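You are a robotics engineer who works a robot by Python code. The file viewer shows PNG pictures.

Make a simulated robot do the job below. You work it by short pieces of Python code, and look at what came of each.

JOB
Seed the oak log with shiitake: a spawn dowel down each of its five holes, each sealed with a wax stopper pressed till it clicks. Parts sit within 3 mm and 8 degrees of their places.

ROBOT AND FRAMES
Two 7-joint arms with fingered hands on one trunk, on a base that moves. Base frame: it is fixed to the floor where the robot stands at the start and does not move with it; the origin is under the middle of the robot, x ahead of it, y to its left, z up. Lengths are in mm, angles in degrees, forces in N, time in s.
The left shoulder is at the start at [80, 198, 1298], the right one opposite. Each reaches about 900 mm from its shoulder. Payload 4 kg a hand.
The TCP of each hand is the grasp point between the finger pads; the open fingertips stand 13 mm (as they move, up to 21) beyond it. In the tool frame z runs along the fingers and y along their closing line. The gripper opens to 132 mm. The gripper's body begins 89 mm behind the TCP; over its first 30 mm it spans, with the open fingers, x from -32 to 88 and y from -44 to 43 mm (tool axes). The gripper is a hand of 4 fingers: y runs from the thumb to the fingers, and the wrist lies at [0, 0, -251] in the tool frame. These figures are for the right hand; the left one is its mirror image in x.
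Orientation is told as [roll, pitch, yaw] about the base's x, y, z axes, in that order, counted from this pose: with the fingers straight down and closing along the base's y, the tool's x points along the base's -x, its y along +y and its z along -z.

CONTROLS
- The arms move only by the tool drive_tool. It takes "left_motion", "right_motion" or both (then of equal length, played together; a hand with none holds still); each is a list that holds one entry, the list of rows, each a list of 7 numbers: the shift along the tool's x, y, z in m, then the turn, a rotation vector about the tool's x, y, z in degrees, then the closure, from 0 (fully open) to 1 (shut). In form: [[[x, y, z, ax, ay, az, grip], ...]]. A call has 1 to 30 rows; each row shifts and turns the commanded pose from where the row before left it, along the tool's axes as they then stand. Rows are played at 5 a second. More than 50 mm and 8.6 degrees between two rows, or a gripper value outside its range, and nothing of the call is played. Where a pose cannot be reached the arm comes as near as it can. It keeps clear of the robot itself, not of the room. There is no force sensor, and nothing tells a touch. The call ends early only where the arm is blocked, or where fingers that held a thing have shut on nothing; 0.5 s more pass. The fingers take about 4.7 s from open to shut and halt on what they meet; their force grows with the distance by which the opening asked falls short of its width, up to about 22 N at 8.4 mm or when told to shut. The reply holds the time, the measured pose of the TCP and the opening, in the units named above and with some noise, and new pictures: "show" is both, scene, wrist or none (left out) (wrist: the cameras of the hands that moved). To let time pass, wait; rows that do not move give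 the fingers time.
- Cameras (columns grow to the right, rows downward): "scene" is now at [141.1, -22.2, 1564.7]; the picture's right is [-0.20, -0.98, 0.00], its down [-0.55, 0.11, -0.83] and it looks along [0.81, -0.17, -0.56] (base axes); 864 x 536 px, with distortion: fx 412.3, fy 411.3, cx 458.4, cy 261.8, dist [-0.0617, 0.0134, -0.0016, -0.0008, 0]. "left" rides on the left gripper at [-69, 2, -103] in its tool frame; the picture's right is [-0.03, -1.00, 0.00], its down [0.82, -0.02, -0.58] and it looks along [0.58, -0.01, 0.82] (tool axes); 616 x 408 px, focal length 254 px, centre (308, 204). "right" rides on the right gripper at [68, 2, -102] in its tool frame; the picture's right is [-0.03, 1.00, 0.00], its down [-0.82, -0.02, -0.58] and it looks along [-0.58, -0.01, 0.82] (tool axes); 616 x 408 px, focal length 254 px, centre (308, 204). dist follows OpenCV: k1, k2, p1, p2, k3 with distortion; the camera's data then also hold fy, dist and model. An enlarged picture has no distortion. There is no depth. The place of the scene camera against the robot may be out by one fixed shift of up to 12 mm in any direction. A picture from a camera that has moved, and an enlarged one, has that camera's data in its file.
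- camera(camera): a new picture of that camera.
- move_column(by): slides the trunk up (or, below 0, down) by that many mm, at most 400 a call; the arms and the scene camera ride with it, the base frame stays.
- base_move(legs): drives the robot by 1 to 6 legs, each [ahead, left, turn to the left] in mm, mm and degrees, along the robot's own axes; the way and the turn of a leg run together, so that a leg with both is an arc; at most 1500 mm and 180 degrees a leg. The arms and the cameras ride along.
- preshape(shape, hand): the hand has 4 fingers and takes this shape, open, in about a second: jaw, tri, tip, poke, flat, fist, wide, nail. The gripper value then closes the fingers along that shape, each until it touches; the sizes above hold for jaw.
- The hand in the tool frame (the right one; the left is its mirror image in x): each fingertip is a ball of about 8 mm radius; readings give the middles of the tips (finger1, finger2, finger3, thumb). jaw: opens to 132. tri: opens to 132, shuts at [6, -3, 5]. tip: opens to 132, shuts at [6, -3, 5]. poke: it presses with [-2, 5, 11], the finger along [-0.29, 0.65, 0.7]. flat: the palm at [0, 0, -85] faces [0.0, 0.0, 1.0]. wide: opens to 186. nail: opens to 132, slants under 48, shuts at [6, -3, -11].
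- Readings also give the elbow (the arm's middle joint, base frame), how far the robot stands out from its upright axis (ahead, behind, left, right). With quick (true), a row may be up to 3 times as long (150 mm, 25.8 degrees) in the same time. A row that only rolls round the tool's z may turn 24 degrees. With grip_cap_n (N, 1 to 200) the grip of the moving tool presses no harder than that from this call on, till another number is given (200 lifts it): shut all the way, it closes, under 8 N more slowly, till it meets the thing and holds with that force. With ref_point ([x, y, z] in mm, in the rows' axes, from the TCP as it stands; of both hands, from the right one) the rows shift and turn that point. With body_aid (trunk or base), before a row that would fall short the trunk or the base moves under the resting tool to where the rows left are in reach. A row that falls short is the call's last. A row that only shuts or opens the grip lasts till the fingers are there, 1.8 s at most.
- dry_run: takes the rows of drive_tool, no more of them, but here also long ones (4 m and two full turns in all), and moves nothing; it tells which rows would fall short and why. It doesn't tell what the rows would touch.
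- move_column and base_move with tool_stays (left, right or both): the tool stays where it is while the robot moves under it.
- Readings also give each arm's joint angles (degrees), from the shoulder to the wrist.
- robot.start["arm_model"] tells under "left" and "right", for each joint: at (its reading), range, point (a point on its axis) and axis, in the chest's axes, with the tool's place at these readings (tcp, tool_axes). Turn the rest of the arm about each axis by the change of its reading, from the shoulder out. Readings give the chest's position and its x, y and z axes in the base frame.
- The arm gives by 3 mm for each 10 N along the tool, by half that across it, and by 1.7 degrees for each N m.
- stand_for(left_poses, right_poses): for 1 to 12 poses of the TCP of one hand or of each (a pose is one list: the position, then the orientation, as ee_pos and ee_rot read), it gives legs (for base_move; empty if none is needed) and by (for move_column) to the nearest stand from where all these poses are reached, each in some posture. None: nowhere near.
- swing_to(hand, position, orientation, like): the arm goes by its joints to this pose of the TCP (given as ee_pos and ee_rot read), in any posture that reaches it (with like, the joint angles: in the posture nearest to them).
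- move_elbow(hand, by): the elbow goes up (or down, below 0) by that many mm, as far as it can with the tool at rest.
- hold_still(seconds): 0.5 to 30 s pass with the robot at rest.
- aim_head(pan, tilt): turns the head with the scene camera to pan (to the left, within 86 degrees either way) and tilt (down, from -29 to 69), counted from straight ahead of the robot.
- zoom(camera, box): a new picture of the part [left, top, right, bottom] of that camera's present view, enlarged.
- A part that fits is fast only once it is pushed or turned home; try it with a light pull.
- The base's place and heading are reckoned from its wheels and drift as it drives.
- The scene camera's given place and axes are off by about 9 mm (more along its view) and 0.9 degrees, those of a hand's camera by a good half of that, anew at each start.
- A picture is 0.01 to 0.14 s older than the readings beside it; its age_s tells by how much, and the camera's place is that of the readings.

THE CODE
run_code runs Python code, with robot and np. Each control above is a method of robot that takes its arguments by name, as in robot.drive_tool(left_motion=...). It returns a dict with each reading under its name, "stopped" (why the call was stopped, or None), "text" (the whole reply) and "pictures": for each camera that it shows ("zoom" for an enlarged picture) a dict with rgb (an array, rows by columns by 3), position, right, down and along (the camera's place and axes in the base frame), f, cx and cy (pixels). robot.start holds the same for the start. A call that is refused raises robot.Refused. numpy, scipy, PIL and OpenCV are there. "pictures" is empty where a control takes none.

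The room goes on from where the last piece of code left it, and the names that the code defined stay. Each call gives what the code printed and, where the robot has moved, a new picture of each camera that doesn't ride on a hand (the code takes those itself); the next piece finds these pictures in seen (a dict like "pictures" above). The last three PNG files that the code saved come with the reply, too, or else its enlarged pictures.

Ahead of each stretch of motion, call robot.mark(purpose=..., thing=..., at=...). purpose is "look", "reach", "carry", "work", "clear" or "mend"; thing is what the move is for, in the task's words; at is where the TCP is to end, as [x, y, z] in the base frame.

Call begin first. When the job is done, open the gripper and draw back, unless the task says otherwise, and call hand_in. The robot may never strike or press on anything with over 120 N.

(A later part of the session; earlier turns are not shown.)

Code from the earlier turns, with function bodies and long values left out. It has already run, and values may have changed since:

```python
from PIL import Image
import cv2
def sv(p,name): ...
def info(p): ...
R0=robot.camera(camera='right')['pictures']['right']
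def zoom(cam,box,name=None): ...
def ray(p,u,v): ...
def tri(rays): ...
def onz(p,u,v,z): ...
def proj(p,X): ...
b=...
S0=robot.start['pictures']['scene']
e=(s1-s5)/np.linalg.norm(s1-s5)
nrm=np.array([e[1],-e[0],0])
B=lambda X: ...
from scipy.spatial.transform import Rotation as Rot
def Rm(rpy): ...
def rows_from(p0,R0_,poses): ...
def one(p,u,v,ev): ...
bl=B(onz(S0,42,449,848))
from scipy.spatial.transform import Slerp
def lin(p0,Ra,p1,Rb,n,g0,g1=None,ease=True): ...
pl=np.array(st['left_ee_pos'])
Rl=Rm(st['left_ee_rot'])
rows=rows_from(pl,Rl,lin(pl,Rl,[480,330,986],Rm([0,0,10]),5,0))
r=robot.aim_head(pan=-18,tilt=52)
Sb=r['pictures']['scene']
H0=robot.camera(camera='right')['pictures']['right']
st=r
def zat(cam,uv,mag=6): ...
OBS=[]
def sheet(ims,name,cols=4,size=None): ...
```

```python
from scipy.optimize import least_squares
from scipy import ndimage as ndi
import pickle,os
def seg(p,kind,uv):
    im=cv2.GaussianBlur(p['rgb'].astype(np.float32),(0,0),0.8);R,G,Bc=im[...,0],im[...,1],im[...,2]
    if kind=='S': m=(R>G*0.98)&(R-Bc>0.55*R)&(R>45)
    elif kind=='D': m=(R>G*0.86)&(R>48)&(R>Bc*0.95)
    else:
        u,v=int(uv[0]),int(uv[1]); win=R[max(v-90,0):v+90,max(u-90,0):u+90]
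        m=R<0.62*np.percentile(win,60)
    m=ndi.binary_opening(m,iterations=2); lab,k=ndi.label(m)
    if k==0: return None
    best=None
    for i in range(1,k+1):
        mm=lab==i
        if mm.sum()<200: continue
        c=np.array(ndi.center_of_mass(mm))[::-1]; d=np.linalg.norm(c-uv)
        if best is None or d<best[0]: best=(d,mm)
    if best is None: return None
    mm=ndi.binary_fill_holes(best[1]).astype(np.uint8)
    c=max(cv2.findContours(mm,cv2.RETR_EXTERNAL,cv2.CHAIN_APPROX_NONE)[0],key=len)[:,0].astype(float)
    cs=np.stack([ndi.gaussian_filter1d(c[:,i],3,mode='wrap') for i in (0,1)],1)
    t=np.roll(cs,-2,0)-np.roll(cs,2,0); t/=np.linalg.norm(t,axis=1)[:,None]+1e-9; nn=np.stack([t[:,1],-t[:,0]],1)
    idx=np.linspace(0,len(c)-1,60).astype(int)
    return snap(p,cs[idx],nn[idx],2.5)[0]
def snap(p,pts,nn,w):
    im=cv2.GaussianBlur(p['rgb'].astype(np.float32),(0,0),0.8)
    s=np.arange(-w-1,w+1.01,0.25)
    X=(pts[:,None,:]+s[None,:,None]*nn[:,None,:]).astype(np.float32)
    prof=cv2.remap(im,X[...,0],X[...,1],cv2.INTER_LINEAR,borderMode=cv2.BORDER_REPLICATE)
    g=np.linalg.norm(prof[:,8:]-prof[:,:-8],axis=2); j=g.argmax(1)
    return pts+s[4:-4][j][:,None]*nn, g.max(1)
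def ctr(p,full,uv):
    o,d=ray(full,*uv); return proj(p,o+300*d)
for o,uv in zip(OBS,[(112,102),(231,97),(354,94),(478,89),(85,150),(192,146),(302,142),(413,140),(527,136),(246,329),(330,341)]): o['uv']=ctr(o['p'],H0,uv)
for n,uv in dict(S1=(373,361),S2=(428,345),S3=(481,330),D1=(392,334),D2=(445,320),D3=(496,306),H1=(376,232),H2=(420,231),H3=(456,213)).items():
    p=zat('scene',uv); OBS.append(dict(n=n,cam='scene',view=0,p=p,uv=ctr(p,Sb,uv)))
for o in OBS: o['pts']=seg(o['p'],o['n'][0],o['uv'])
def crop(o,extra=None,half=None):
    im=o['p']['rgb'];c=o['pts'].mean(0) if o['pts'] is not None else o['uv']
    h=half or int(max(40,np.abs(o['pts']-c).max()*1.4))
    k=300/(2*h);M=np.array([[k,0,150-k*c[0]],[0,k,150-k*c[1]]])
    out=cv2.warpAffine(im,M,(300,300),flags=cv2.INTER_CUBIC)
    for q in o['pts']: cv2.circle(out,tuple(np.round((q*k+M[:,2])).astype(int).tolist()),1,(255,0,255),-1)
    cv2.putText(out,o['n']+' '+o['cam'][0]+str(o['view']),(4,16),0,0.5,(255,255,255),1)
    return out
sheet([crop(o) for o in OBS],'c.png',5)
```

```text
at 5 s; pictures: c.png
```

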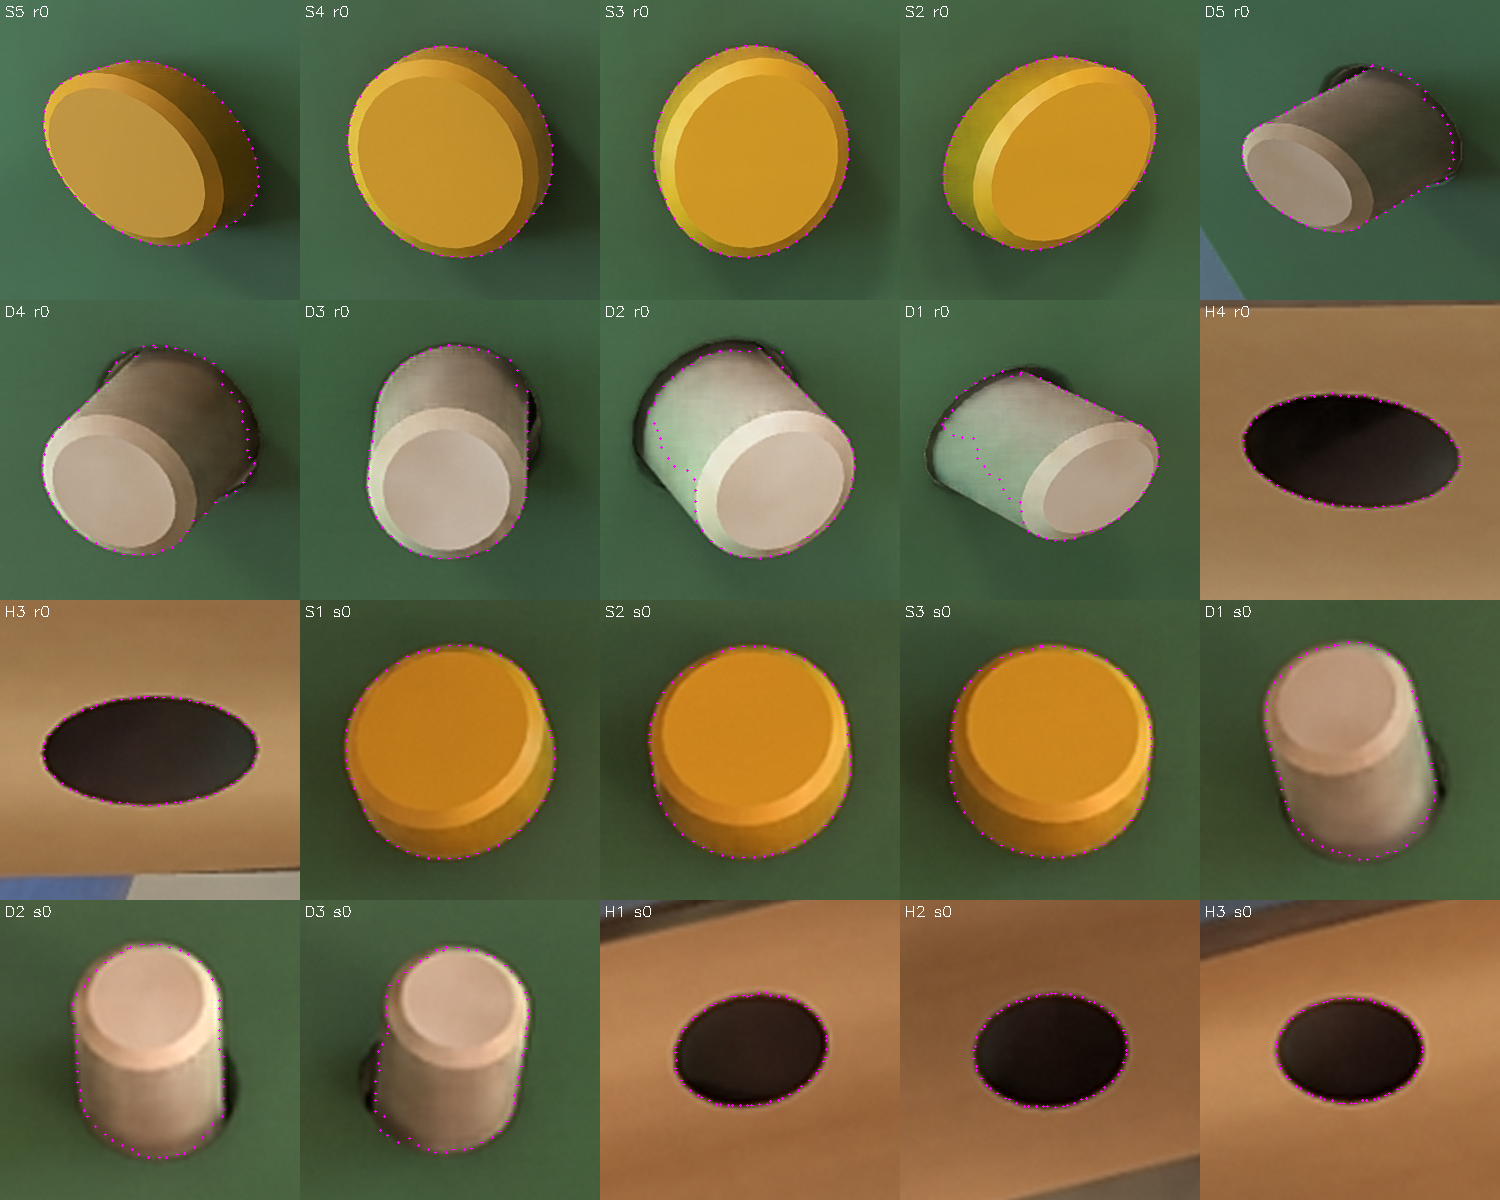

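```python
TH=np.linspace(0,2*np.pi,180,endpoint=False);ND=np.stack([np.cos(TH),np.sin(TH)],1)
PH=np.linspace(0,2*np.pi,64,endpoint=False)
def rings(top,tilt,prof):
    ax=np.array([tilt[0],tilt[1],1.]);ax/=np.linalg.norm(ax);u=np.cross([0,1.,0],ax);u/=np.linalg.norm(u);v=np.cross(ax,u)
    C=np.cos(PH)[:,None]*u+np.sin(PH)[:,None]*v
    return np.concatenate([np.array(top)-ax*h+r*C for r,h in prof])
def campose(p,corr):
    M=np.array([p['right'],p['down'],p['along']],float).T
    U,_,Vt=np.linalg.svd(M);M=U@Vt
    return np.array(p['position'])+M@corr[:3],M@Rot.from_rotvec(corr[3:],degrees=True).as_matrix()
def fixp(p,corr):
    c,M=campose(p,corr);q=dict(p);q.update(position=c,right=M[:,0],down=M[:,1],along=M[:,2]);return q
def pj(p,cM,X):
    q=(X-cM[0])@cM[1];return np.stack([p['cx']+p['f']*q[:,0]/q[:,2],p['cy']+p['f']*q[:,1]/q[:,2]],1)
def sdist(pts,P): return (pts@ND.T-(P@ND.T).max(0)).max(1)
def profile(k,d):
    if k=='D': return [(d[0]-d[1],0),(d[0],d[1]),(d[0],d[2])]
    if k=='S': return [(d[3]-d[4],0),(d[3],d[4]),(d[3],d[5])]
    return [(d[6],0)]
inv=lambda n_,e_: (nrm*n_+e*e_)[:2]
MODEL={'right':np.zeros(6),'scene':np.zeros(6),'dims':np.array([6,1.2,16,12,1.5,10,6.5]),'zD':np.array([880.]),'zS':np.array([876.]),'zH':np.array([960.]),'slope':np.zeros(2)}
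for i in range(5):
    MODEL['S%d'%(i+1)]=np.r_[inv(734,-81-98*i)];MODEL['D%d'%(i+1)]=np.r_[inv(776,-124-98*i),0,0]
    MODEL['H%d'%(i+1)]=np.r_[inv(947.3 if i%2==0 else 923.6,-141.3-79*i)]
def obj(M,n):
    xy=M[n][:2];return np.r_[xy,M['z'+n[0]][0]+M['slope']@(xy-[850,-50])]
def tiltof(M,n): return M[n][2:4] if n[0]=='D' else -M['slope']
def vkey(o): return 'v%s%s'%(o['cam'],o['view'])
def ores(M,o):
    cM=campose(o['p'],M[o['cam']]+M[vkey(o)])
    return sdist(o['pts'],pj(o['p'],cM,rings(obj(M,o['n']),tiltof(M,o['n']),profile(o['n'][0],M['dims']))))
def bundle(verbose=True,iters=14,first=30):
    for o in OBS: MODEL.setdefault(vkey(o),np.zeros(6))
    keys=list(MODEL);off={};n=0
    for k in keys: off[k]=n;n+=len(MODEL[k])
    x=np.concatenate([MODEL[k] for k in keys]);mu=x.copy();sg=np.full(n,100.)
    for k in keys:
        s=slice(off[k],off[k]+len(MODEL[k]))
        if k=='right': mu[s]=0;sg[s]=[3,3,4,.4,.4,.4]
        elif k=='scene': mu[s]=0;sg[s]=[8,8,10,.7,.7,.7]
        elif k[0]=='v': mu[s]=0;sg[s]=[.25,.25,.25,.04,.04,.04]
        elif k=='slope': mu[s]=0;sg[s]=.003
        elif k[0]=='D': mu[off[k]+2:off[k]+4]=0;sg[off[k]+2:off[k]+4]=.03
    un=lambda x:{k:x[off[k]:off[k]+len(MODEL[k])] for k in keys}
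    for it in range(iters):
        A=np.diag(1/sg**2);g=(x-mu)/sg**2;c=max(1.0,first*0.55**it);M=un(x)
        for o in OBS:
            r0=ores(M,o);ks=[o['cam'],vkey(o),o['n'],'z'+o['n'][0],'dims','slope']
            ids=np.concatenate([np.arange(off[k],off[k]+len(MODEL[k])) for k in ks]);J=np.zeros((len(r0),len(ids)))
            for j,i in enumerate(ids):
                if 6<=j<12: J[:,j]=J[:,j-6];continue
                x[i]+=1e-4;J[:,j]=(ores(M,o)-r0)/1e-4;x[i]-=1e-4
            w=1/(1+(r0/c)**2)/(2.5**2)
            A[np.ix_(ids,ids)]+=J.T@(J*w[:,None]);g[ids]+=J.T@(w*r0)
        x-=np.linalg.solve(A,g)
    sd=un(np.sqrt(np.diag(np.linalg.inv(A))));MODEL.update({k:v.copy() for k,v in un(x).items()})
    if verbose:
        for k in keys: print(k,np.round(MODEL[k],4).tolist() if k=='slope' else MODEL[k],'+-',sd[k])
        print([(o['n']+o['cam'][0]+str(o['view']),round(float(np.median(np.abs(ores(MODEL,o)))),2)) for o in OBS])
import time;t0=time.time();bundle(first=200);print(time.time()-t0)
```

```text
right [ 0.79 -0.68  0.11 -0.05 -0.29 -0.08] +- [2.85 2.83 3.93 0.26 0.25 0.3 ]
scene [ 4.07 -4.74 -0.38  0.36 -0.14 -0.11] +- [4.8  4.21 9.78 0.31 0.34 0.31]
dims [ 5.97 11.93 13.57 10.96 15.55  7.62  6.42] +- [0.14 0.24 0.35 0.21 0.37 0.31 0.13]
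zD [877.79] +- [6.18]
zS [880.22] +- [6.12]
zH [961.93] +- [5.1]
slope [-0.0002, 0.0005] +- [0. 0.]
S1 [743.35 133.07] +- [3.6  5.24]
D1 [794.35 103.03   0.01   0.  ] +- [3.75 4.8  0.02 0.02]
H1 [963.03 135.21] +- [5.71 5.43]
S2 [772.16  37.67] +- [3.53 3.89]
D2 [823.29   7.86   0.01  -0.  ] +- [3.84 3.59 0.02 0.02]
H2 [963.28  52.17] +- [5.59 4.25]
S3 [801.24 -57.58] +- [3.63 3.07]
D3 [851.55 -88.48  -0.01  -0.01] +- [4.09 3.04 0.02 0.01]
H3 [1009.32  -17.1 ] +- [6.26 3.65]
S4 [ 830.27 -152.73] +- [3.89 3.2 ]
D4 [ 880.93 -182.89    0.02    0.01] +- [4.49 3.5  0.02 0.02]
H4 [1009.35 -100.31] +- [6.24 3.31]
S5 [ 859.25 -247.75] +- [4.3  4.22]
D5 [ 910.07 -277.41    0.      0.  ] +- [4.99 4.72 0.02 0.02]
H5 [1038.65 -166.43] +- [100. 100.]
vright0 [ 0.01 -0.    0.   -0.   -0.   -0.  ] +- [0.25 0.25 0.25 0.04 0.04 0.04]
vscene0 [ 0. -0. -0.  0. -0. -0.] +- [0.25 0.25 0.25 0.04 0.04 0.04]
[('S5r0', 0.18), ('S4r0', 0.22), ('S3r0', 0.17), ('S2r0', 0.21), ('D5r0', 0.27), ('D4r0', 0.98), ('D3r0', 0.24), ('D2r0', 0.39), ('D1r0', 0.63), ('H4r0', 0.17), ('H3r0', 0.15), ('S1s0', 0.14), ('S2s0', 0.16), ('S3s0', 0.26), ('D1s0', 0.27), ('D2s0', 0.4), ('D3s0', 0.25), ('H1s0', 0.14), ('H2s0', 0.14), ('H3s0', 0.13)]
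0.7406003475189209
at 5 s; pictures: none, as the robot has not moved
```

```python
MODEL['dims']=np.array([6,1.2,16,12,1.5,10,6.5]);bundle(first=5)
```

```text
right [ 0.7  -0.54  0.36 -0.06 -0.29 -0.07] +- [2.86 2.83 3.93 0.27 0.25 0.3 ]
scene [ 4.09 -4.93 -0.78  0.36 -0.15 -0.1 ] +- [4.8  4.26 9.78 0.31 0.34 0.31]
dims [ 5.97  1.1  14.69 10.97  3.84 11.79  6.43] +- [ 0.12  3.64  3.62  0.21 57.77 57.78  0.13]
zD [878.51] +- [7.15]
zS [876.09] +- [57.89]
zH [961.7] +- [5.1]
slope [-0.0001, 0.0005] +- [0. 0.]
S1 [743.66 133.37] +- [3.62 5.24]
D1 [794.73 103.35   0.01   0.01] +- [3.76 4.8  0.01 0.02]
H1 [963.61 135.47] +- [5.71 5.43]
S2 [772.49  37.84] +- [3.54 3.9 ]
D2 [823.68   8.     0.    -0.  ] +- [3.85 3.6  0.01 0.02]
H2 [963.84  52.32] +- [5.59 4.26]
S3 [801.59 -57.52] +- [3.64 3.08]
D3 [851.95 -88.48  -0.01  -0.01] +- [4.1  3.04 0.02 0.01]
H3 [1009.9   -17.03] +- [6.26 3.66]
S4 [ 830.64 -152.78] +- [3.9  3.21]
D4 [ 881.39 -182.97    0.02    0.01] +- [4.49 3.51 0.02 0.02]
H4 [1009.89 -100.34] +- [6.24 3.32]
S5 [ 859.64 -247.9 ] +- [4.3  4.22]
D5 [ 910.51 -277.59    0.     -0.  ] +- [4.99 4.72 0.02 0.02]
H5 [1038.65 -166.43] +- [100. 100.]
vright0 [ 0. -0.  0. -0. -0. -0.] +- [0.25 0.25 0.25 0.04 0.04 0.04]
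vscene0 [ 0. -0. -0.  0. -0. -0.] +- [0.25 0.25 0.25 0.04 0.04 0.04]
[('S5r0', 0.18), ('S4r0', 0.21), ('S3r0', 0.17), ('S2r0', 0.21), ('D5r0', 0.23), ('D4r0', 0.98), ('D3r0', 0.23), ('D2r0', 0.39), ('D1r0', 0.54), ('H4r0', 0.17), ('H3r0', 0.14), ('S1s0', 0.14), ('S2s0', 0.17), ('S3s0', 0.25), ('D1s0', 0.31), ('D2s0', 0.39), ('D3s0', 0.26), ('H1s0', 0.14), ('H2s0', 0.14), ('H3s0', 0.13)]
at 5 s; pictures: none, as the robot has not moved
```

```python
import inspect
def profile(k,d):
    if k=='D': return [(d[0]-1.2,0),(d[0],1.2),(d[0],d[2])]
    if k=='S': return [(d[3]-1.5,0),(d[3],1.5),(d[3],d[5])]
    return [(d[6],0)]
MODEL['dims']=np.array([6,1.2,14.8,11,1.5,9.5,6.45]);MODEL['zS'][0]=873.7;bundle(False,first=5)
print(MODEL['dims'],MODEL['zD'],MODEL['zS'],MODEL['zH'])
def show(r):
    print('t',r['t'],'stop',r['stopped'],'pos',r['right_ee_pos'],'rot',r['right_ee_rot'],'w',r['right_gripper_width'],'\n  tips',r['right_fingertips'],'\n  J',r['right_joint angles'],'chest',r['chest position'],'cmd',CMD['p'],'g',round(CMD['g'],3))
CMD=dict(p=np.array(st['right_ee_pos'],float),R=Rm(st['right_ee_rot']),g=0.)
LOG=[]
def play(poses,**kw):
    global st
    rows=rows_from(CMD['p'],CMD['R'],poses)
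    st=robot.drive_tool(right_motion=[rows],**kw)
    CMD.update(p=np.array(poses[-1][0],float),R=poses[-1][1],g=poses[-1][2]);LOG.append((dict(CMD),{k:v for k,v in st.items() if k!='pictures'}));show(st);return st
robot.mark(purpose='reach',thing='spawn dowel 1 (right end of the rack)',at=[905,-277,878])
st=robot.preshape(shape='tri',hand='right');show(st)
play(lin(CMD['p'],CMD['R'],[862,-190,975],Rm([0,0,87]),11,0,0.4))
H1=robot.camera(camera='right')['pictures']['right']; sv(H1,'a.png')
```

```text
[ 5.97  1.2  14.82 10.98  1.5   9.44  6.43] [878.59] [873.71] [961.65]
t 6.3 stop None pos [833.8, -87.0, 985.8] rot [0.0, 0.1, 16.6] w 131.9 
  tips [[17.2, 73.7, 5.9], [-18.1, 73.9, 4.2], [-18.7, -73.6, 5.1], [17.9, -74.3, 5.6]] 
  J [3.5, -20.2, 93.7, 44.6, 105.8, 163.9, 12.3] chest [312.7, -10.5, 1297.5] cmd [833.8 -87.  985.8] g 0.0
t 9.6 stop None pos [861.6, -190.3, 979.4] rot [0.1, -0.1, 87.1] w 78.4 
  tips [[17.9, 47.5, 5.2], [-18.1, 47.3, 5.0], [-17.6, -46.8, 5.0], [18.7, -46.8, 5.1]] 
  J [18.4, -15.6, 92.2, 39.5, 112.8, 156.4, -66.2] chest [311.2, -12.2, 1294.8] cmd [ 862. -190.  975.] g 0.4
at 10 s; pictures: scene, a.png
```

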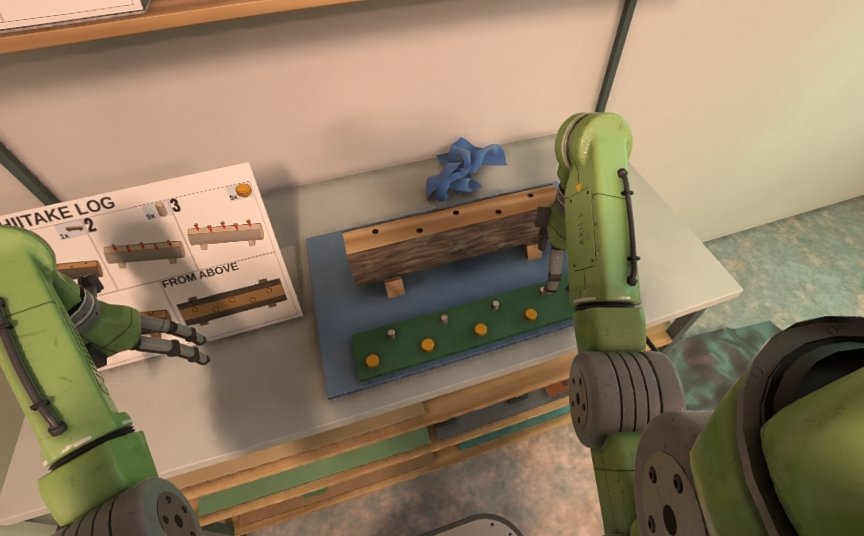

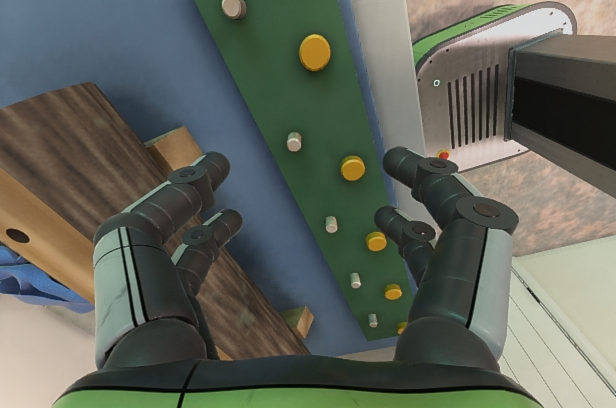

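```python
print(st['text'])
def camM(p):
    M=np.array([p['right'],p['down'],p['along']],float).T;U,_,Vt=np.linalg.svd(M);return U@Vt
Ra=Rm(robot.start['right_ee_rot']);print(Ra.T@(np.array(R0['position'])-robot.start['right_ee_pos']));print(np.round(Ra.T@camM(R0),4).tolist())
Ra=Rm([0,.1,16.6]);print(Ra.T@(np.array(H0['position'])-[833.8,-87,985.8]));print(np.round(Ra.T@camM(H0),4).tolist())
Ra=Rm(st['right_ee_rot']);print(Ra.T@(np.array(H1['position'])-st['right_ee_pos']));print(np.round(Ra.T@camM(H1),4).tolist())
info(H1)
p=zoom('right',[150,130,300,260],'a.png');info(p)
p=zoom('right',[340,130,490,260],'b.png');info(p)
p=zoom('scene',[490,220,634,310],'c.png');info(p)
```

```text
t: 9.6
left_ee_pos: [678.6, 441.6, 985.6]
left_ee_rot: [0.0, -0.1, 26.6]
left_gripper_width: 131.7
left_shape: jaw
left_fingertips: [[-18.8, 74.5, 6.2], [17.9, 73.5, 5.3], [18.1, -73.9, 4.4], [-18.2, -74.2, 5.3]]
left_joint angles: [18.3, -12.8, 89.1, 41.5, 73.2, -162.8, 155.0]
left_elbow: [438.5, 276.8, 1126.2]
right_ee_pos: [861.6, -190.3, 979.4]
right_ee_rot: [0.1, -0.1, 87.1]
right_gripper_width: 78.4
right_shape: tri
right_fingertips: [[17.9, 47.5, 5.2], [-18.1, 47.3, 5.0], [-17.6, -46.8, 5.0], [18.7, -46.8, 5.1]]
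right_joint angles: [18.4, -15.6, 92.2, 39.5, 112.8, 156.4, -66.2]
right_elbow: [570.2, -181.3, 1129.1]
right joints allow a turn about the tool's z of: [240.0, -110.0]
trunk travel left (down, up): [-707.0, 133.0]
robot x, y, heading: [308.5, -13.8, 16.9]
stands out: [577.0, 275.0, 417.0, 421.0]
chest position: [311.2, -12.2, 1294.8]
chest axes: [[0.9584, 0.2854, -0.0021], [-0.2854, 0.9584, 0.0], [0.002, 0.0006, 1.0]]
head pan, tilt: [-18.1, 51.9]
[  68.6     1.16 -102.5 ]
[[-0.0234, -0.8173, -0.5757], [0.9997, -0.0185, -0.0145], [0.0012, -0.5759, 0.8175]]
[  69.69    2.04 -103.88]
[[-0.0261, -0.8153, -0.5785], [0.9997, -0.0215, -0.0148], [-0.0004, -0.5787, 0.8156]]
[  68.48    1.51 -101.32]
[[-0.0249, -0.8155, -0.5783], [0.9997, -0.0198, -0.0151], [0.0009, -0.5784, 0.8157]]
{'position': [856.8, -258.8, 1080.6], 'right': [-0.9972, 0.0755, 0.0009], 'down': [0.0619, 0.8123, 0.5798], 'along': [0.043, 0.5782, -0.8147], 'f': 253.8, 'cx': 308.0, 'cy': 204.0, 'age_s': 0.037, 'rgb': None}
{'position': [856.8, -258.8, 1080.6], 'right': [-0.9972, 0.0755, 0.0009], 'down': [0.0619, 0.8123, 0.5798], 'along': [0.043, 0.5782, -0.8147], 'f': 796.7, 'cx': 568.5, 'cy': 232.2, 'age_s': 0.037, 'rgb': None}
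{'position': [856.8, -258.8, 1080.6], 'right': [-0.9972, 0.0755, 0.0009], 'down': [0.0619, 0.8123, 0.5798], 'along': [0.043, 0.5782, -0.8147], 'f': 796.7, 'cx': -27.8, 'cy': 232.2, 'age_s': 0.037, 'rgb': None}
{'position': [431.9, -4.6, 1529.9], 'right': [-0.0264, -0.9997, 0.0006], 'down': [-0.7882, 0.0205, -0.6151], 'along': [0.6148, -0.0167, -0.7885], 'f': 2425.6, 'cx': -184.6, 'cy': 248.9, 'age_s': 0.055, 'rgb': None}
at 10 s; pictures: a.png, b.png, c.png
```

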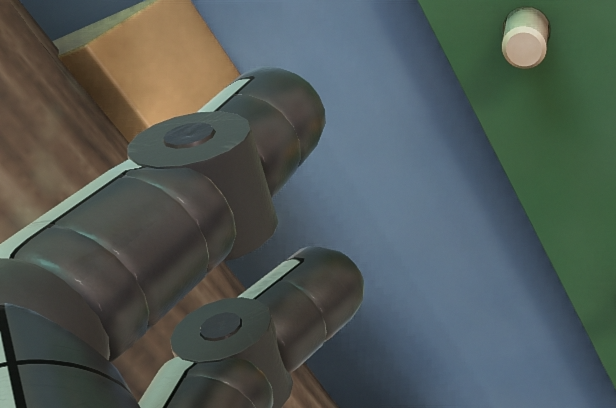

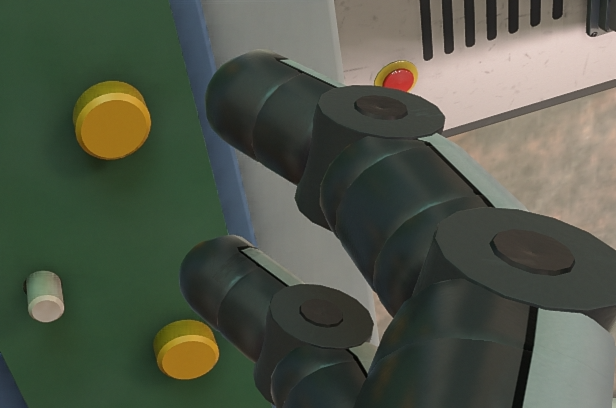

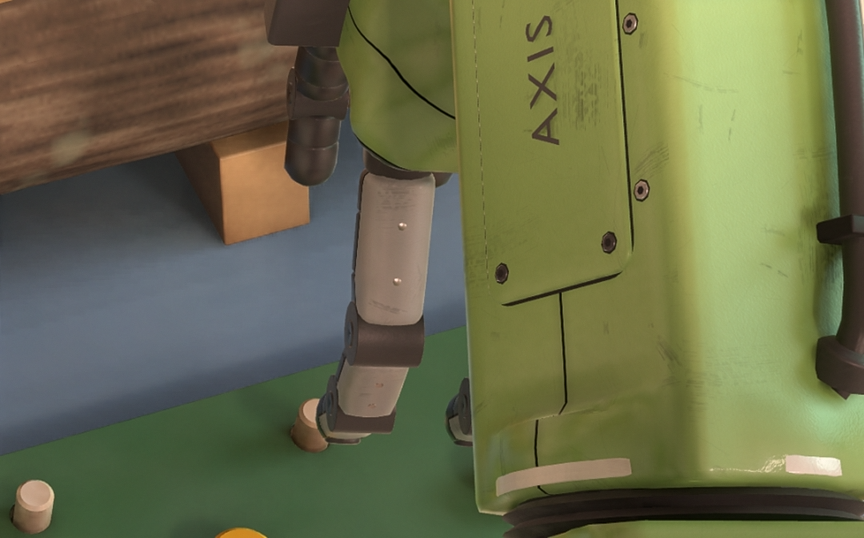

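```python
VIEW=[0]
def observe(cam,names,newview=True,full=None):
    if newview: VIEW[0]+=1
    full=full or robot.camera(camera=cam)['pictures'][cam]; out=[]
    for n in names:
        X=obj(MODEL,n)-[0,0,{'D':7,'S':5,'H':0}[n[0]]]
        uv=proj(fixp(full,MODEL[cam]),X); H,W=full['rgb'].shape[:2]
        if not(8<uv[0]<W-8 and 8<uv[1]<H-8): print('out',n);continue
        dep=(X-full['position'])@np.array(full['along']); sz=full['f']*{'D':26,'S':28,'H':20}[n[0]]/dep
        p=zat(cam,uv,min(6,H/(sz*1.5))); o=dict(n=n,cam=cam,view=VIEW[0],p=p,uv=proj(fixp(p,MODEL[cam]),X))
        o['pts']=seg(p,n[0],o['uv'])
        if o['pts'] is not None: out.append(o)
    return out
new=observe('right',['D4','D3','D2','D1','S5','S4','S3','S2','H4'])+observe('scene',['S4','H4','H5','H1','S1'],False)
sheet([crop(o) for o in new],'c.png',5)
OBS+=new;bundle(first=60)
```

```text
right [ 1.   -2.94 -3.95  0.06 -0.33 -0.01] +- [1.11 2.43 2.89 0.08 0.19 0.27]
scene [ 6.85 -3.42  5.94  0.26 -0.14 -0.06] +- [3.95 3.28 7.95 0.18 0.28 0.27]
dims [ 5.85  1.2  14.34 10.75  1.5   9.36  6.3 ] +- [  0.08 100.     0.23   0.13 100.     0.16   0.08]
zD [884.32] +- [4.19]
zS [879.83] +- [4.22]
zH [965.71] +- [3.74]
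slope [-0.0006, 0.0015] +- [0. 0.]
S1 [739.48 127.82] +- [2.56 3.07]
D1 [789.58  98.39   0.01   0.01] +- [1.99 2.66 0.01 0.02]
H1 [955.28 129.71] +- [1.62 2.98]
S2 [767.68  34.12] +- [2.02 1.99]
D2 [817.96   4.9    0.01   0.  ] +- [1.44 1.58 0.01 0.01]
H2 [955.51  48.16] +- [1.19 2.03]
S3 [796.12 -59.42] +- [1.54 1.02]
D3 [845.63 -89.86   0.    -0.01] +- [0.96 0.63 0.01 0.01]
H3 [1000.64  -19.9 ] +- [1.22 1.33]
S4 [ 824.54 -152.93] +- [1.19 0.75]
D4 [ 874.48 -182.69    0.02    0.01] +- [0.73 0.88 0.01 0.01]
H4 [1000.8 -101.6] +- [1.08 0.64]
S5 [ 852.95 -246.35] +- [1.1 1.6]
D5 [ 903.03 -275.77    0.      0.  ] +- [0.96 1.91 0.02 0.02]
H5 [1046.06 -169.56] +- [1.64 1.02]
vright0 [ 0.02 -0.07  0.08  0.    0.   -0.01] +- [0.25 0.24 0.23 0.04 0.04 0.03]
vscene0 [ 0.   -0.01 -0.02  0.   -0.    0.  ] +- [0.24 0.24 0.23 0.03 0.03 0.03]
vright1 [-0.02  0.05 -0.09 -0.   -0.01  0.01] +- [0.25 0.24 0.23 0.04 0.04 0.03]
vscene1 [ 0.01  0.    0.03 -0.   -0.   -0.  ] +- [0.24 0.24 0.23 0.03 0.03 0.03]
[('S5r0', 0.21), ('S4r0', 0.21), ('S3r0', 0.21), ('S2r0', 0.2), ('D5r0', 0.25), ('D4r0', 0.89), ('D3r0', 0.28), ('D2r0', 0.38), ('D1r0', 0.53), ('H4r0', 0.16), ('H3r0', 0.14), ('S1s0', 0.14), ('S2s0', 0.15), ('S3s0', 0.3), ('D1s0', 0.34), ('D2s0', 0.34), ('D3s0', 0.32), ('H1s0', 0.13), ('H2s0', 0.14), ('H3s0', 0.14), ('D4r1', 0.27), ('D3r1', 0.58), ('D2r1', 0.56), ('D1r1', 0.44), ('S5r1', 0.25), ('S4r1', 0.2), ('S3r1', 0.19), ('S2r1', 0.18), ('H4r1', 145.64), ('S4s1', 0.19), ('H4s1', 0.12), ('H5s1', 0.12), ('H1s1', 0.13), ('S1s1', 0.18)]
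at 10 s; pictures: c.png
```

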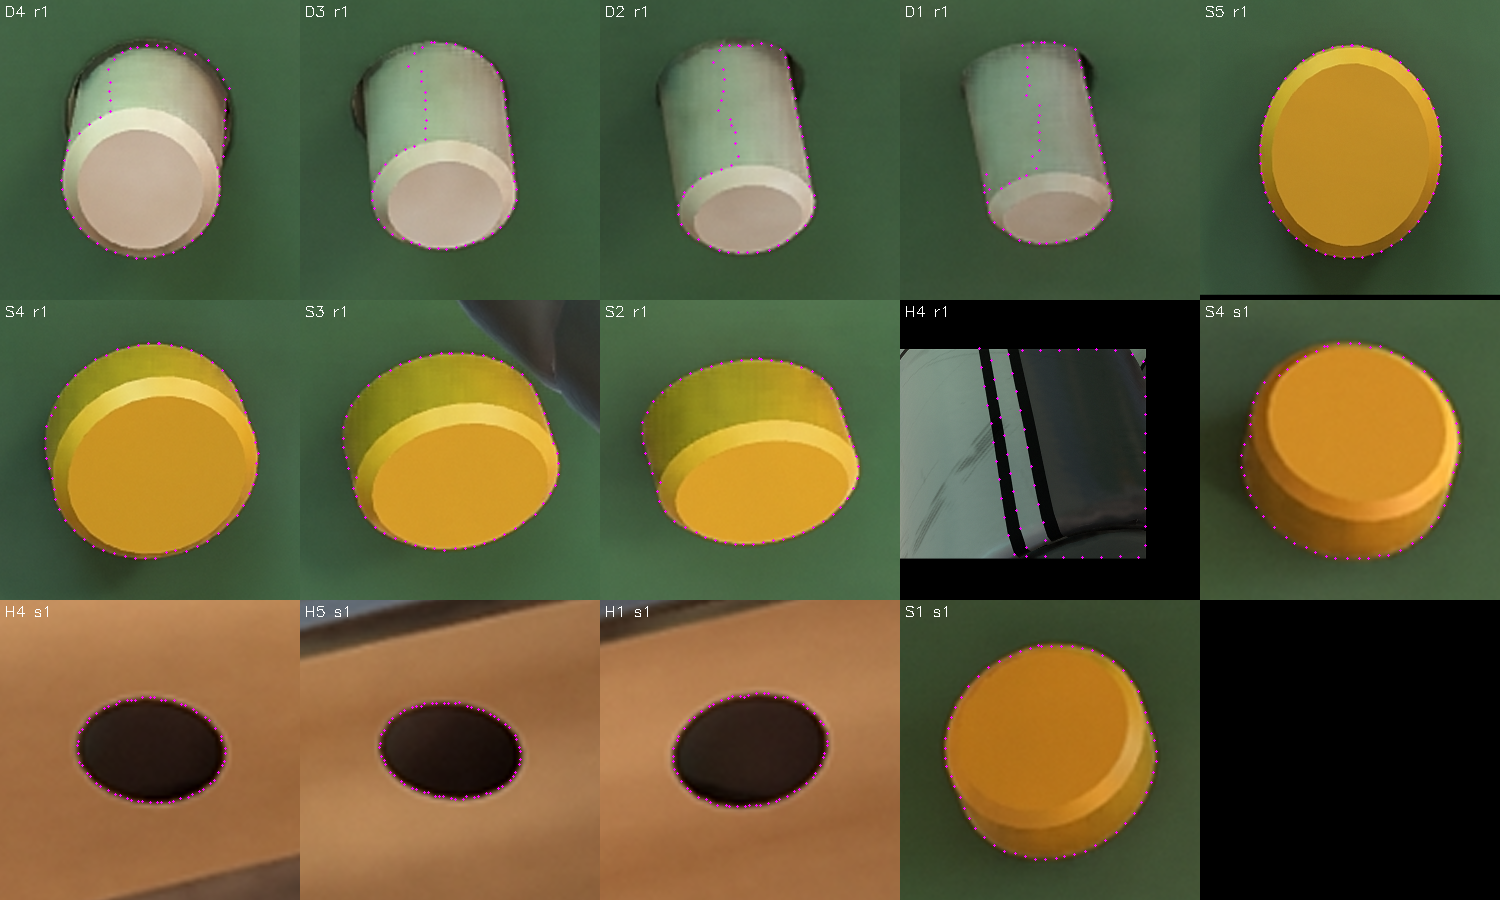

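```python
OBS[:]=[o for o in OBS if not(o['n']=='H4' and o['cam']=='right' and o['view']==1)]
new=observe('right',['H5'],False);OBS+=new
CT=np.array([68.5,1.7,-102.4]);U,_,Vt=np.linalg.svd(np.array([[-0.0248,-0.816,-0.5775],[0.9997,-0.0199,-0.0148],[0.0005,-0.5777,0.8163]]));MT=U@Vt
def toolcam(p):
    q=dict(p);q.update(position=CT,right=MT[:,0],down=MT[:,1],along=MT[:,2]);return q
def toolpose(p):
    R=camM(p)@MT.T;return np.array(p['position'])-R@CT,R
def sph(p,C,r,ang):
    c=np.array(p['position']);d=C-c;L=np.linalg.norm(d);d/=L
    u=np.array(p['right'])-d*(d@p['right']);u/=np.linalg.norm(u);v=np.cross(d,u)
    a=np.arcsin(r/L);return np.array([proj(p,c+100*(d*np.cos(a)+np.sin(a)*(u*np.cos(t)+v*np.sin(t)))) for t in ang])
TIPS=[];ims=[]
for C in ([18,47.1,5],[-18,47.1,5],[-18,-47.1,5],[18,-47.1,5]):
    C=np.array(C,float);p=zat('right',proj(fixp(toolcam(H1),MODEL['right']),C));TIPS.append(dict(C=C,p=toolcam(p)))
    im=p['rgb'].copy()
    for corr,col in((MODEL['right'],(255,0,255)),(np.zeros(6),(255,255,0))):
        for q in sph(fixp(toolcam(p),corr),C,8,PH): cv2.circle(im,tuple(np.round(q).astype(int).tolist()),1,col,-1)
    ims.append(im)
sheet(ims,'c.png',2)
```

```text
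at 10 s; pictures: c.png
```

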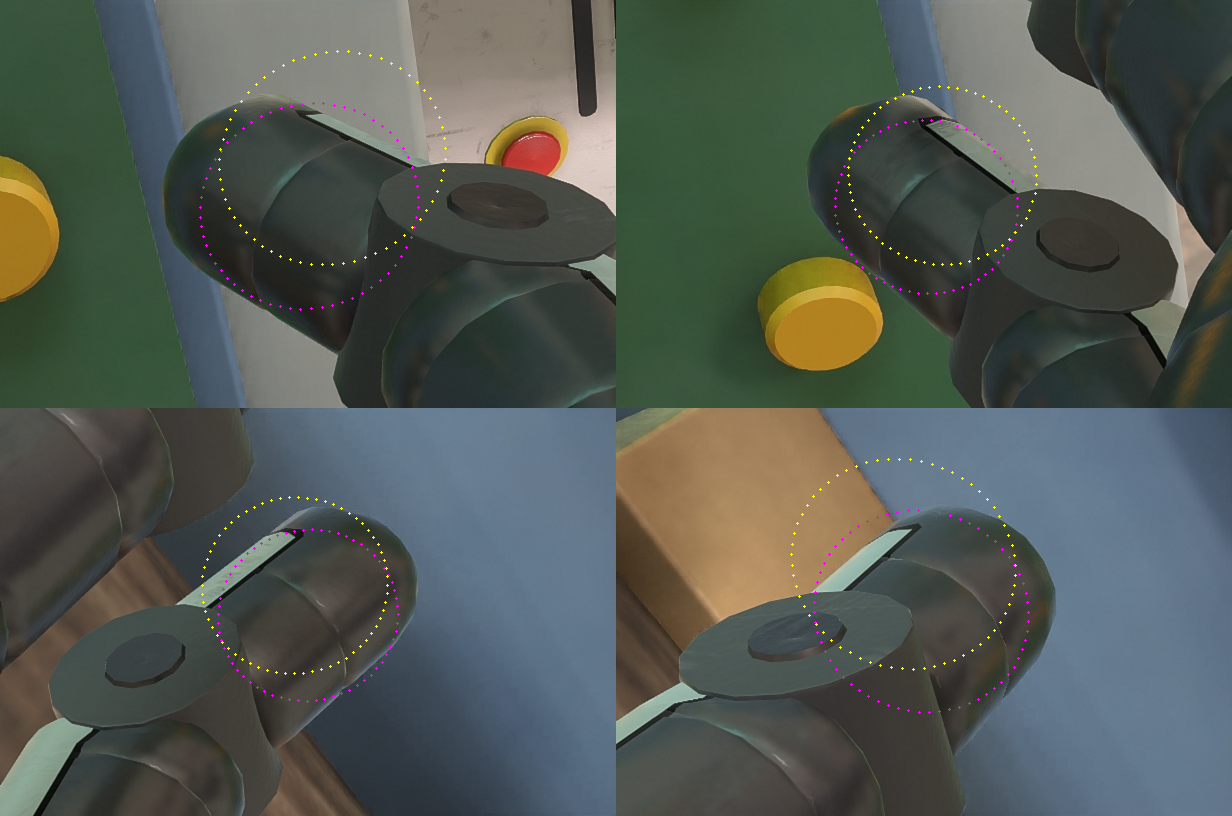

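```python
PIN=np.array([18,0,5.])
def here():
    p=robot.camera(camera='right')['pictures']['right'];return (*toolpose(p),p)
Rq=Rm([0,0,155]);tgt=obj(MODEL,'D5')+[0,0,35]-Rq@PIN;print(tgt)
play(lin(CMD['p'],CMD['R'],tgt,Rq,11,0.4,0.8))
P,Rn,H2=here();print(P);sv(H2,'a.png')
new=observe('right',['D5','D4','S5','S4','S3','D3'])+observe('scene',['D5','S5','D4','H5','S1'],False)
sheet([crop(o) for o in new],'c.png',5)
```

```text
[ 886.72 -268.16  923.95]
t 12.4 stop None pos [885.6, -268.4, 926.2] rot [0.1, 0.2, 154.9] w 25.9 
  tips [[17.9, 21.0, 5.4], [-18.1, 20.6, 5.7], [-18.2, -21.6, 5.1], [17.9, -20.2, 4.5]] 
  J [28.2, -9.2, 87.2, 27.8, 130.5, 133.6, -126.0] chest [311.3, -12.3, 1294.8] cmd [ 886.72 -268.16  923.95] g 0.8
[ 885.54 -268.82  924.96]
at 12 s; pictures: scene, a.png, c.png
```

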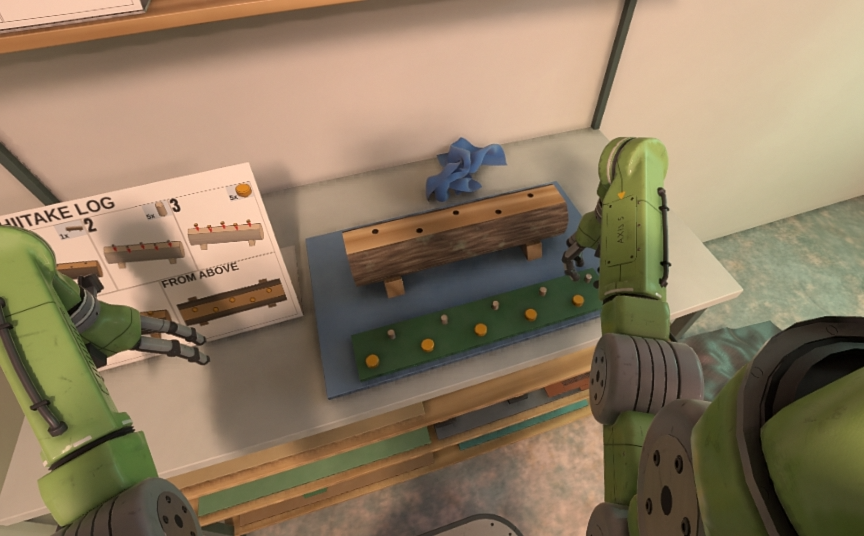

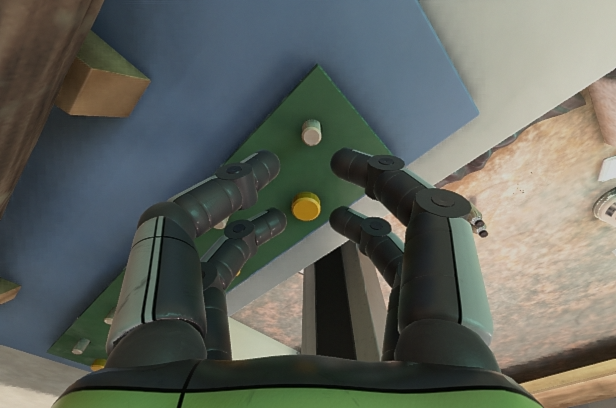

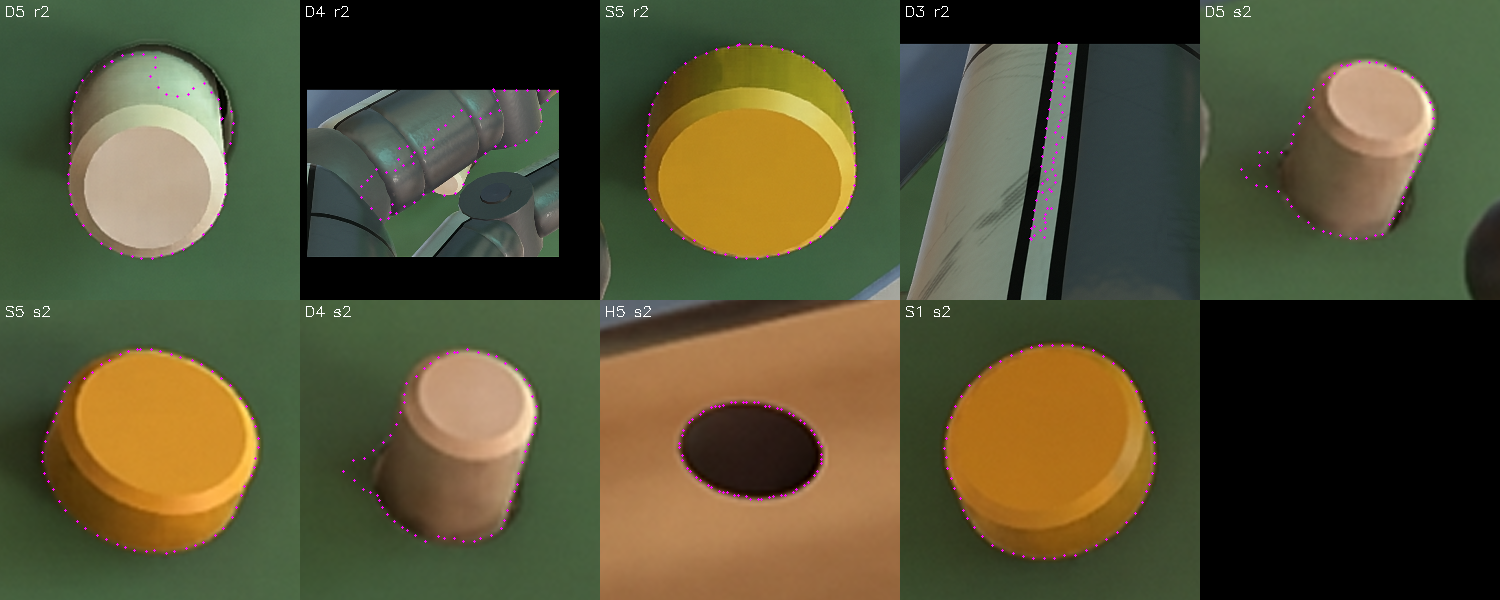

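```python
OBS+=[o for o in new if not(o['cam']=='right' and o['n'] in('D4','D3'))]
OBS+=observe('right',['D1'],False)
bundle(first=30)
ims=[]
for C in ([18,20.9,5],[-18,20.9,5],[-18,-20.9,5],[18,-20.9,5]):
    C=np.array(C,float);p=zat('right',proj(fixp(toolcam(H2),MODEL['right']),C));TIPS.append(dict(C=C,p=toolcam(p)))
    im=p['rgb'].copy()
    for corr,col in((MODEL['right'],(255,0,255)),):
        for q in sph(fixp(toolcam(p),corr),C,8,PH): cv2.circle(im,tuple(np.round(q).astype(int).tolist()),1,col,-1)
    ims.append(im)
sheet(ims,'c.png',2)
p=zat('scene',(580,270));im=p['rgb'].copy()
for C in ([18,20.9,5],[-18,20.9,5],[-18,-20.9,5],[18,-20.9,5]):
    for q in sph(fixp(p,MODEL['scene']),P+Rn@C,8,PH[::2]): cv2.circle(im,tuple(np.round(q).astype(int).tolist()),1,(255,0,255),-1)
Image.fromarray(im).save('b.png')
```

```text
right [ 2.15 -6.96 -6.82  0.15 -0.26 -0.37] +- [0.61 2.   2.73 0.06 0.13 0.19]
scene [  6.07   0.22 -15.23   0.21  -0.3   -0.4 ] +- [2.71 2.65 4.02 0.13 0.19 0.19]
dims [ 6.06  1.2  14.85 11.12  1.5   9.6   6.52] +- [  0.04 100.     0.15   0.06 100.     0.13   0.04]
zD [877.03] +- [3.49]
zS [872.37] +- [3.49]
zH [960.92] +- [3.44]
slope [-0.0003, -0.0004] +- [0. 0.]
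S1 [732.18 134.72] +- [1.44 1.61]
D1 [784.14 104.62   0.01   0.01] +- [1.21 1.39 0.01 0.02]
H1 [955.27 138.23] +- [1.38 1.46]
S2 [761.88  38.1 ] +- [1.06 1.13]
D2 [814.01   8.21   0.01   0.  ] +- [0.84 0.92 0.01 0.01]
H2 [955.99  53.95] +- [1.06 1.06]
S3 [791.83 -58.37] +- [0.71 0.71]
D3 [843.16 -89.5    0.    -0.01] +- [0.49 0.48 0.01 0.01]
H3 [1003.    -16.09] +- [0.91 0.8 ]
S4 [ 821.77 -154.85] +- [0.48 0.4 ]
D4 [ 873.55 -185.33    0.02   -0.  ] +- [0.31 0.27 0.01 0.01]
H4 [1003.75 -100.51] +- [0.69 0.52]
S5 [ 851.71 -251.3 ] +- [0.52 0.49]
D5 [ 903.65 -281.43    0.02   -0.02] +- [0.52 0.58 0.01 0.01]
H5 [1050.83 -170.41] +- [0.75 0.64]
vright0 [ 0.09 -0.07  0.28  0.    0.02  0.  ] +- [0.24 0.22 0.21 0.04 0.03 0.03]
vscene0 [-0.01 -0.01 -0.04  0.   -0.    0.01] +- [0.23 0.23 0.23 0.03 0.03 0.03]
vright1 [ 0.04 -0.11 -0.26  0.02 -0.01  0.  ] +- [0.22 0.21 0.19 0.04 0.03 0.03]
vscene1 [ 0.    0.01  0.   -0.   -0.   -0.  ] +- [0.23 0.23 0.21 0.03 0.03 0.03]
vright2 [-0.11  0.13 -0.04 -0.02 -0.01 -0.01] +- [0.24 0.23 0.23 0.04 0.04 0.03]
vscene2 [ 0.02  0.    0.03 -0.    0.   -0.01] +- [0.24 0.23 0.22 0.03 0.03 0.03]
[('S5r0', 0.2), ('S4r0', 0.22), ('S3r0', 0.18), ('S2r0', 0.17), ('D5r0', 0.38), ('D4r0', 0.4), ('D3r0', 0.24), ('D2r0', 0.39), ('D1r0', 0.55), ('H4r0', 0.16), ('H3r0', 0.14), ('S1s0', 0.13), ('S2s0', 0.17), ('S3s0', 0.37), ('D1s0', 0.32), ('D2s0', 0.36), ('D3s0', 0.31), ('H1s0', 0.14), ('H2s0', 0.13), ('H3s0', 0.15), ('D4r1', 0.43), ('D3r1', 0.63), ('D2r1', 0.65), ('D1r1', 0.43), ('S5r1', 0.2), ('S4r1', 0.19), ('S3r1', 0.19), ('S2r1', 0.21), ('S4s1', 0.18), ('H4s1', 0.14), ('H5s1', 0.13), ('H1s1', 0.13), ('S1s1', 0.17), ('H5r1', 0.2), ('D5r2', 0.46), ('S5r2', 0.21), ('D5s2', 0.34), ('S5s2', 0.18), ('D4s2', 0.57), ('H5s2', 0.12), ('S1s2', 0.16), ('D1r2', 0.38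)]
at 12 s; pictures: c.png, b.png
```

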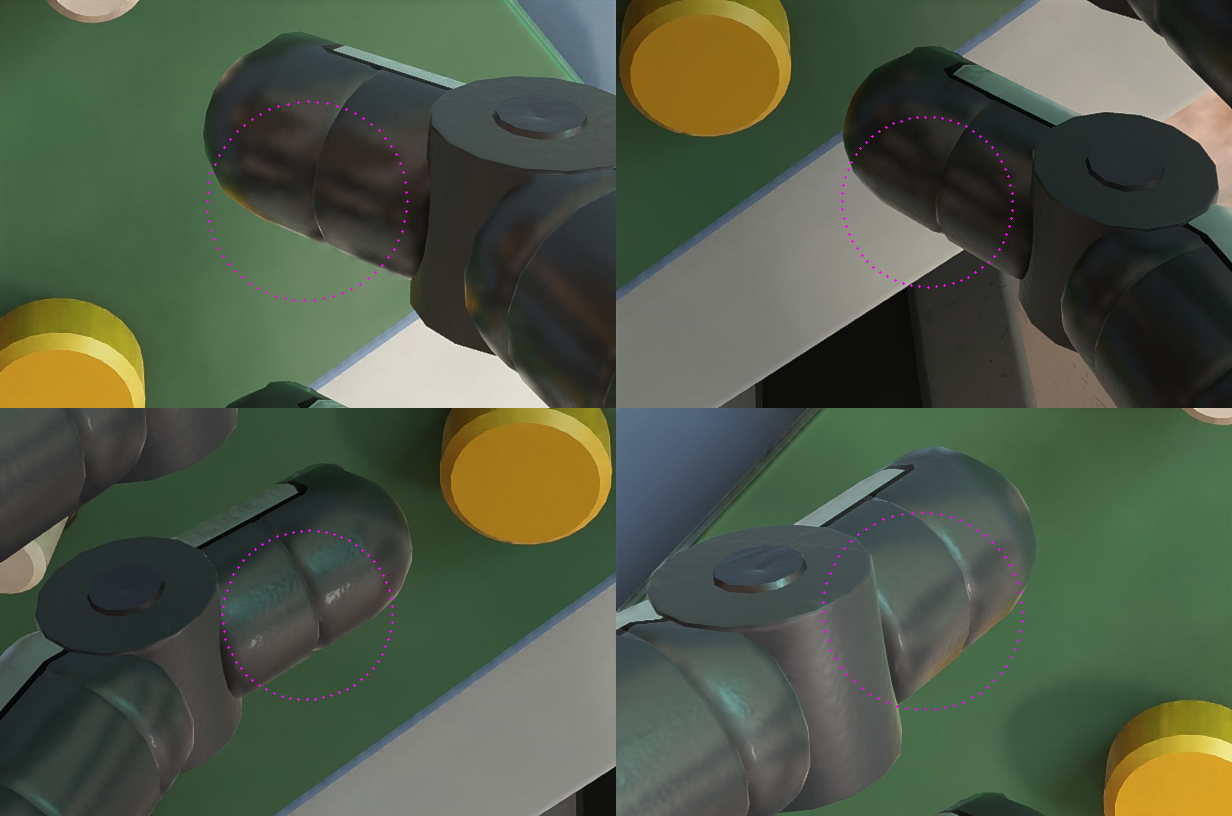

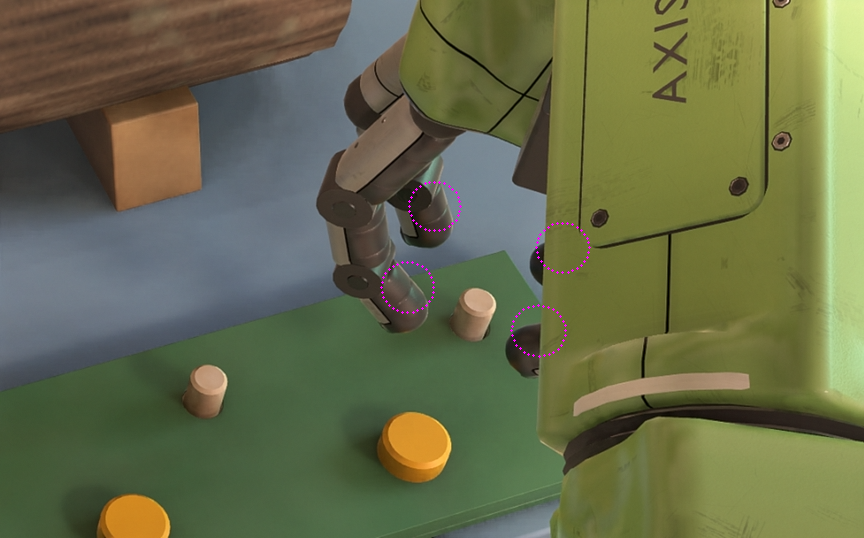

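```python
guess=[(271,198),(282,183),(328,184),(333,200),(301,133),(310,132),(329,141),(322,138)]
ims=[]
for t,gc in zip(TIPS,guess):
    p=fixp(t['p'],MODEL['right']);ang=np.radians(np.linspace(125,255,30) if t['C'][1]>0 else np.linspace(-75,50,30))
    c0=proj(p,t['C']);q=sph(p,t['C'],8,ang)-c0;nn=q/np.linalg.norm(q,axis=1)[:,None]
    t['pts'],_=snap(t['p'],q+gc,nn,12)
def tipres(t,corr,r,dy=0,C=None):
    c,M=campose(t['p'],corr);p=t['p']
    d=np.c_[(t['pts']-[p['cx'],p['cy']])/p['f'],np.ones(len(t['pts']))]@M.T;d/=np.linalg.norm(d,axis=1)[:,None]
    if C is None: C=t['C']+[0,np.sign(t['C'][1])*dy,0]
    return np.linalg.norm(np.cross(C-c,d),axis=1)-r
def f(x): return np.r_[np.concatenate([tipres(t,x[:6],x[6],x[7]) for t in TIPS])/0.3,x[:3]/5,(x[3:6]-[.1,-.3,-.2])/.2]
s=least_squares(f,np.r_[np.zeros(6),8,0],loss='soft_l1');print(s.x,np.sqrt(np.diag(np.linalg.inv(s.jac.T@s.jac))),MT@s.x[:3])
for t in TIPS:
    im=t['p']['rgb'].copy()
    for q in sph(fixp(t['p'],s.x[:6]),t['C']+[0,np.sign(t['C'][1])*s.x[7],0],s.x[6],PH): cv2.circle(im,tuple(np.round(q).astype(int).tolist()),1,(255,0,255),-1)
    for q in t['pts']: cv2.circle(im,tuple(np.round(q).astype(int).tolist()),1,(255,255,0),-1)
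    ims.append(im[:340,130:480]);print(np.median(np.abs(tipres(t,s.x[:6],s.x[6],s.x[7]))).round(2),end=' ')
sheet(ims,'c.png',4);TIPCAL=s.x.copy()
```

```text
[  2.68  -0.32 -11.17   0.32  -0.77   0.14   7.75  -0.6 ] [0.4  0.49 0.25 0.2  0.16 0.06 0.09 0.13] [ 6.65  2.86 -8.93]
0.07 0.13 0.08 0.12 0.06 0.06 0.15 0.18
at 12 s; pictures: c.png
```

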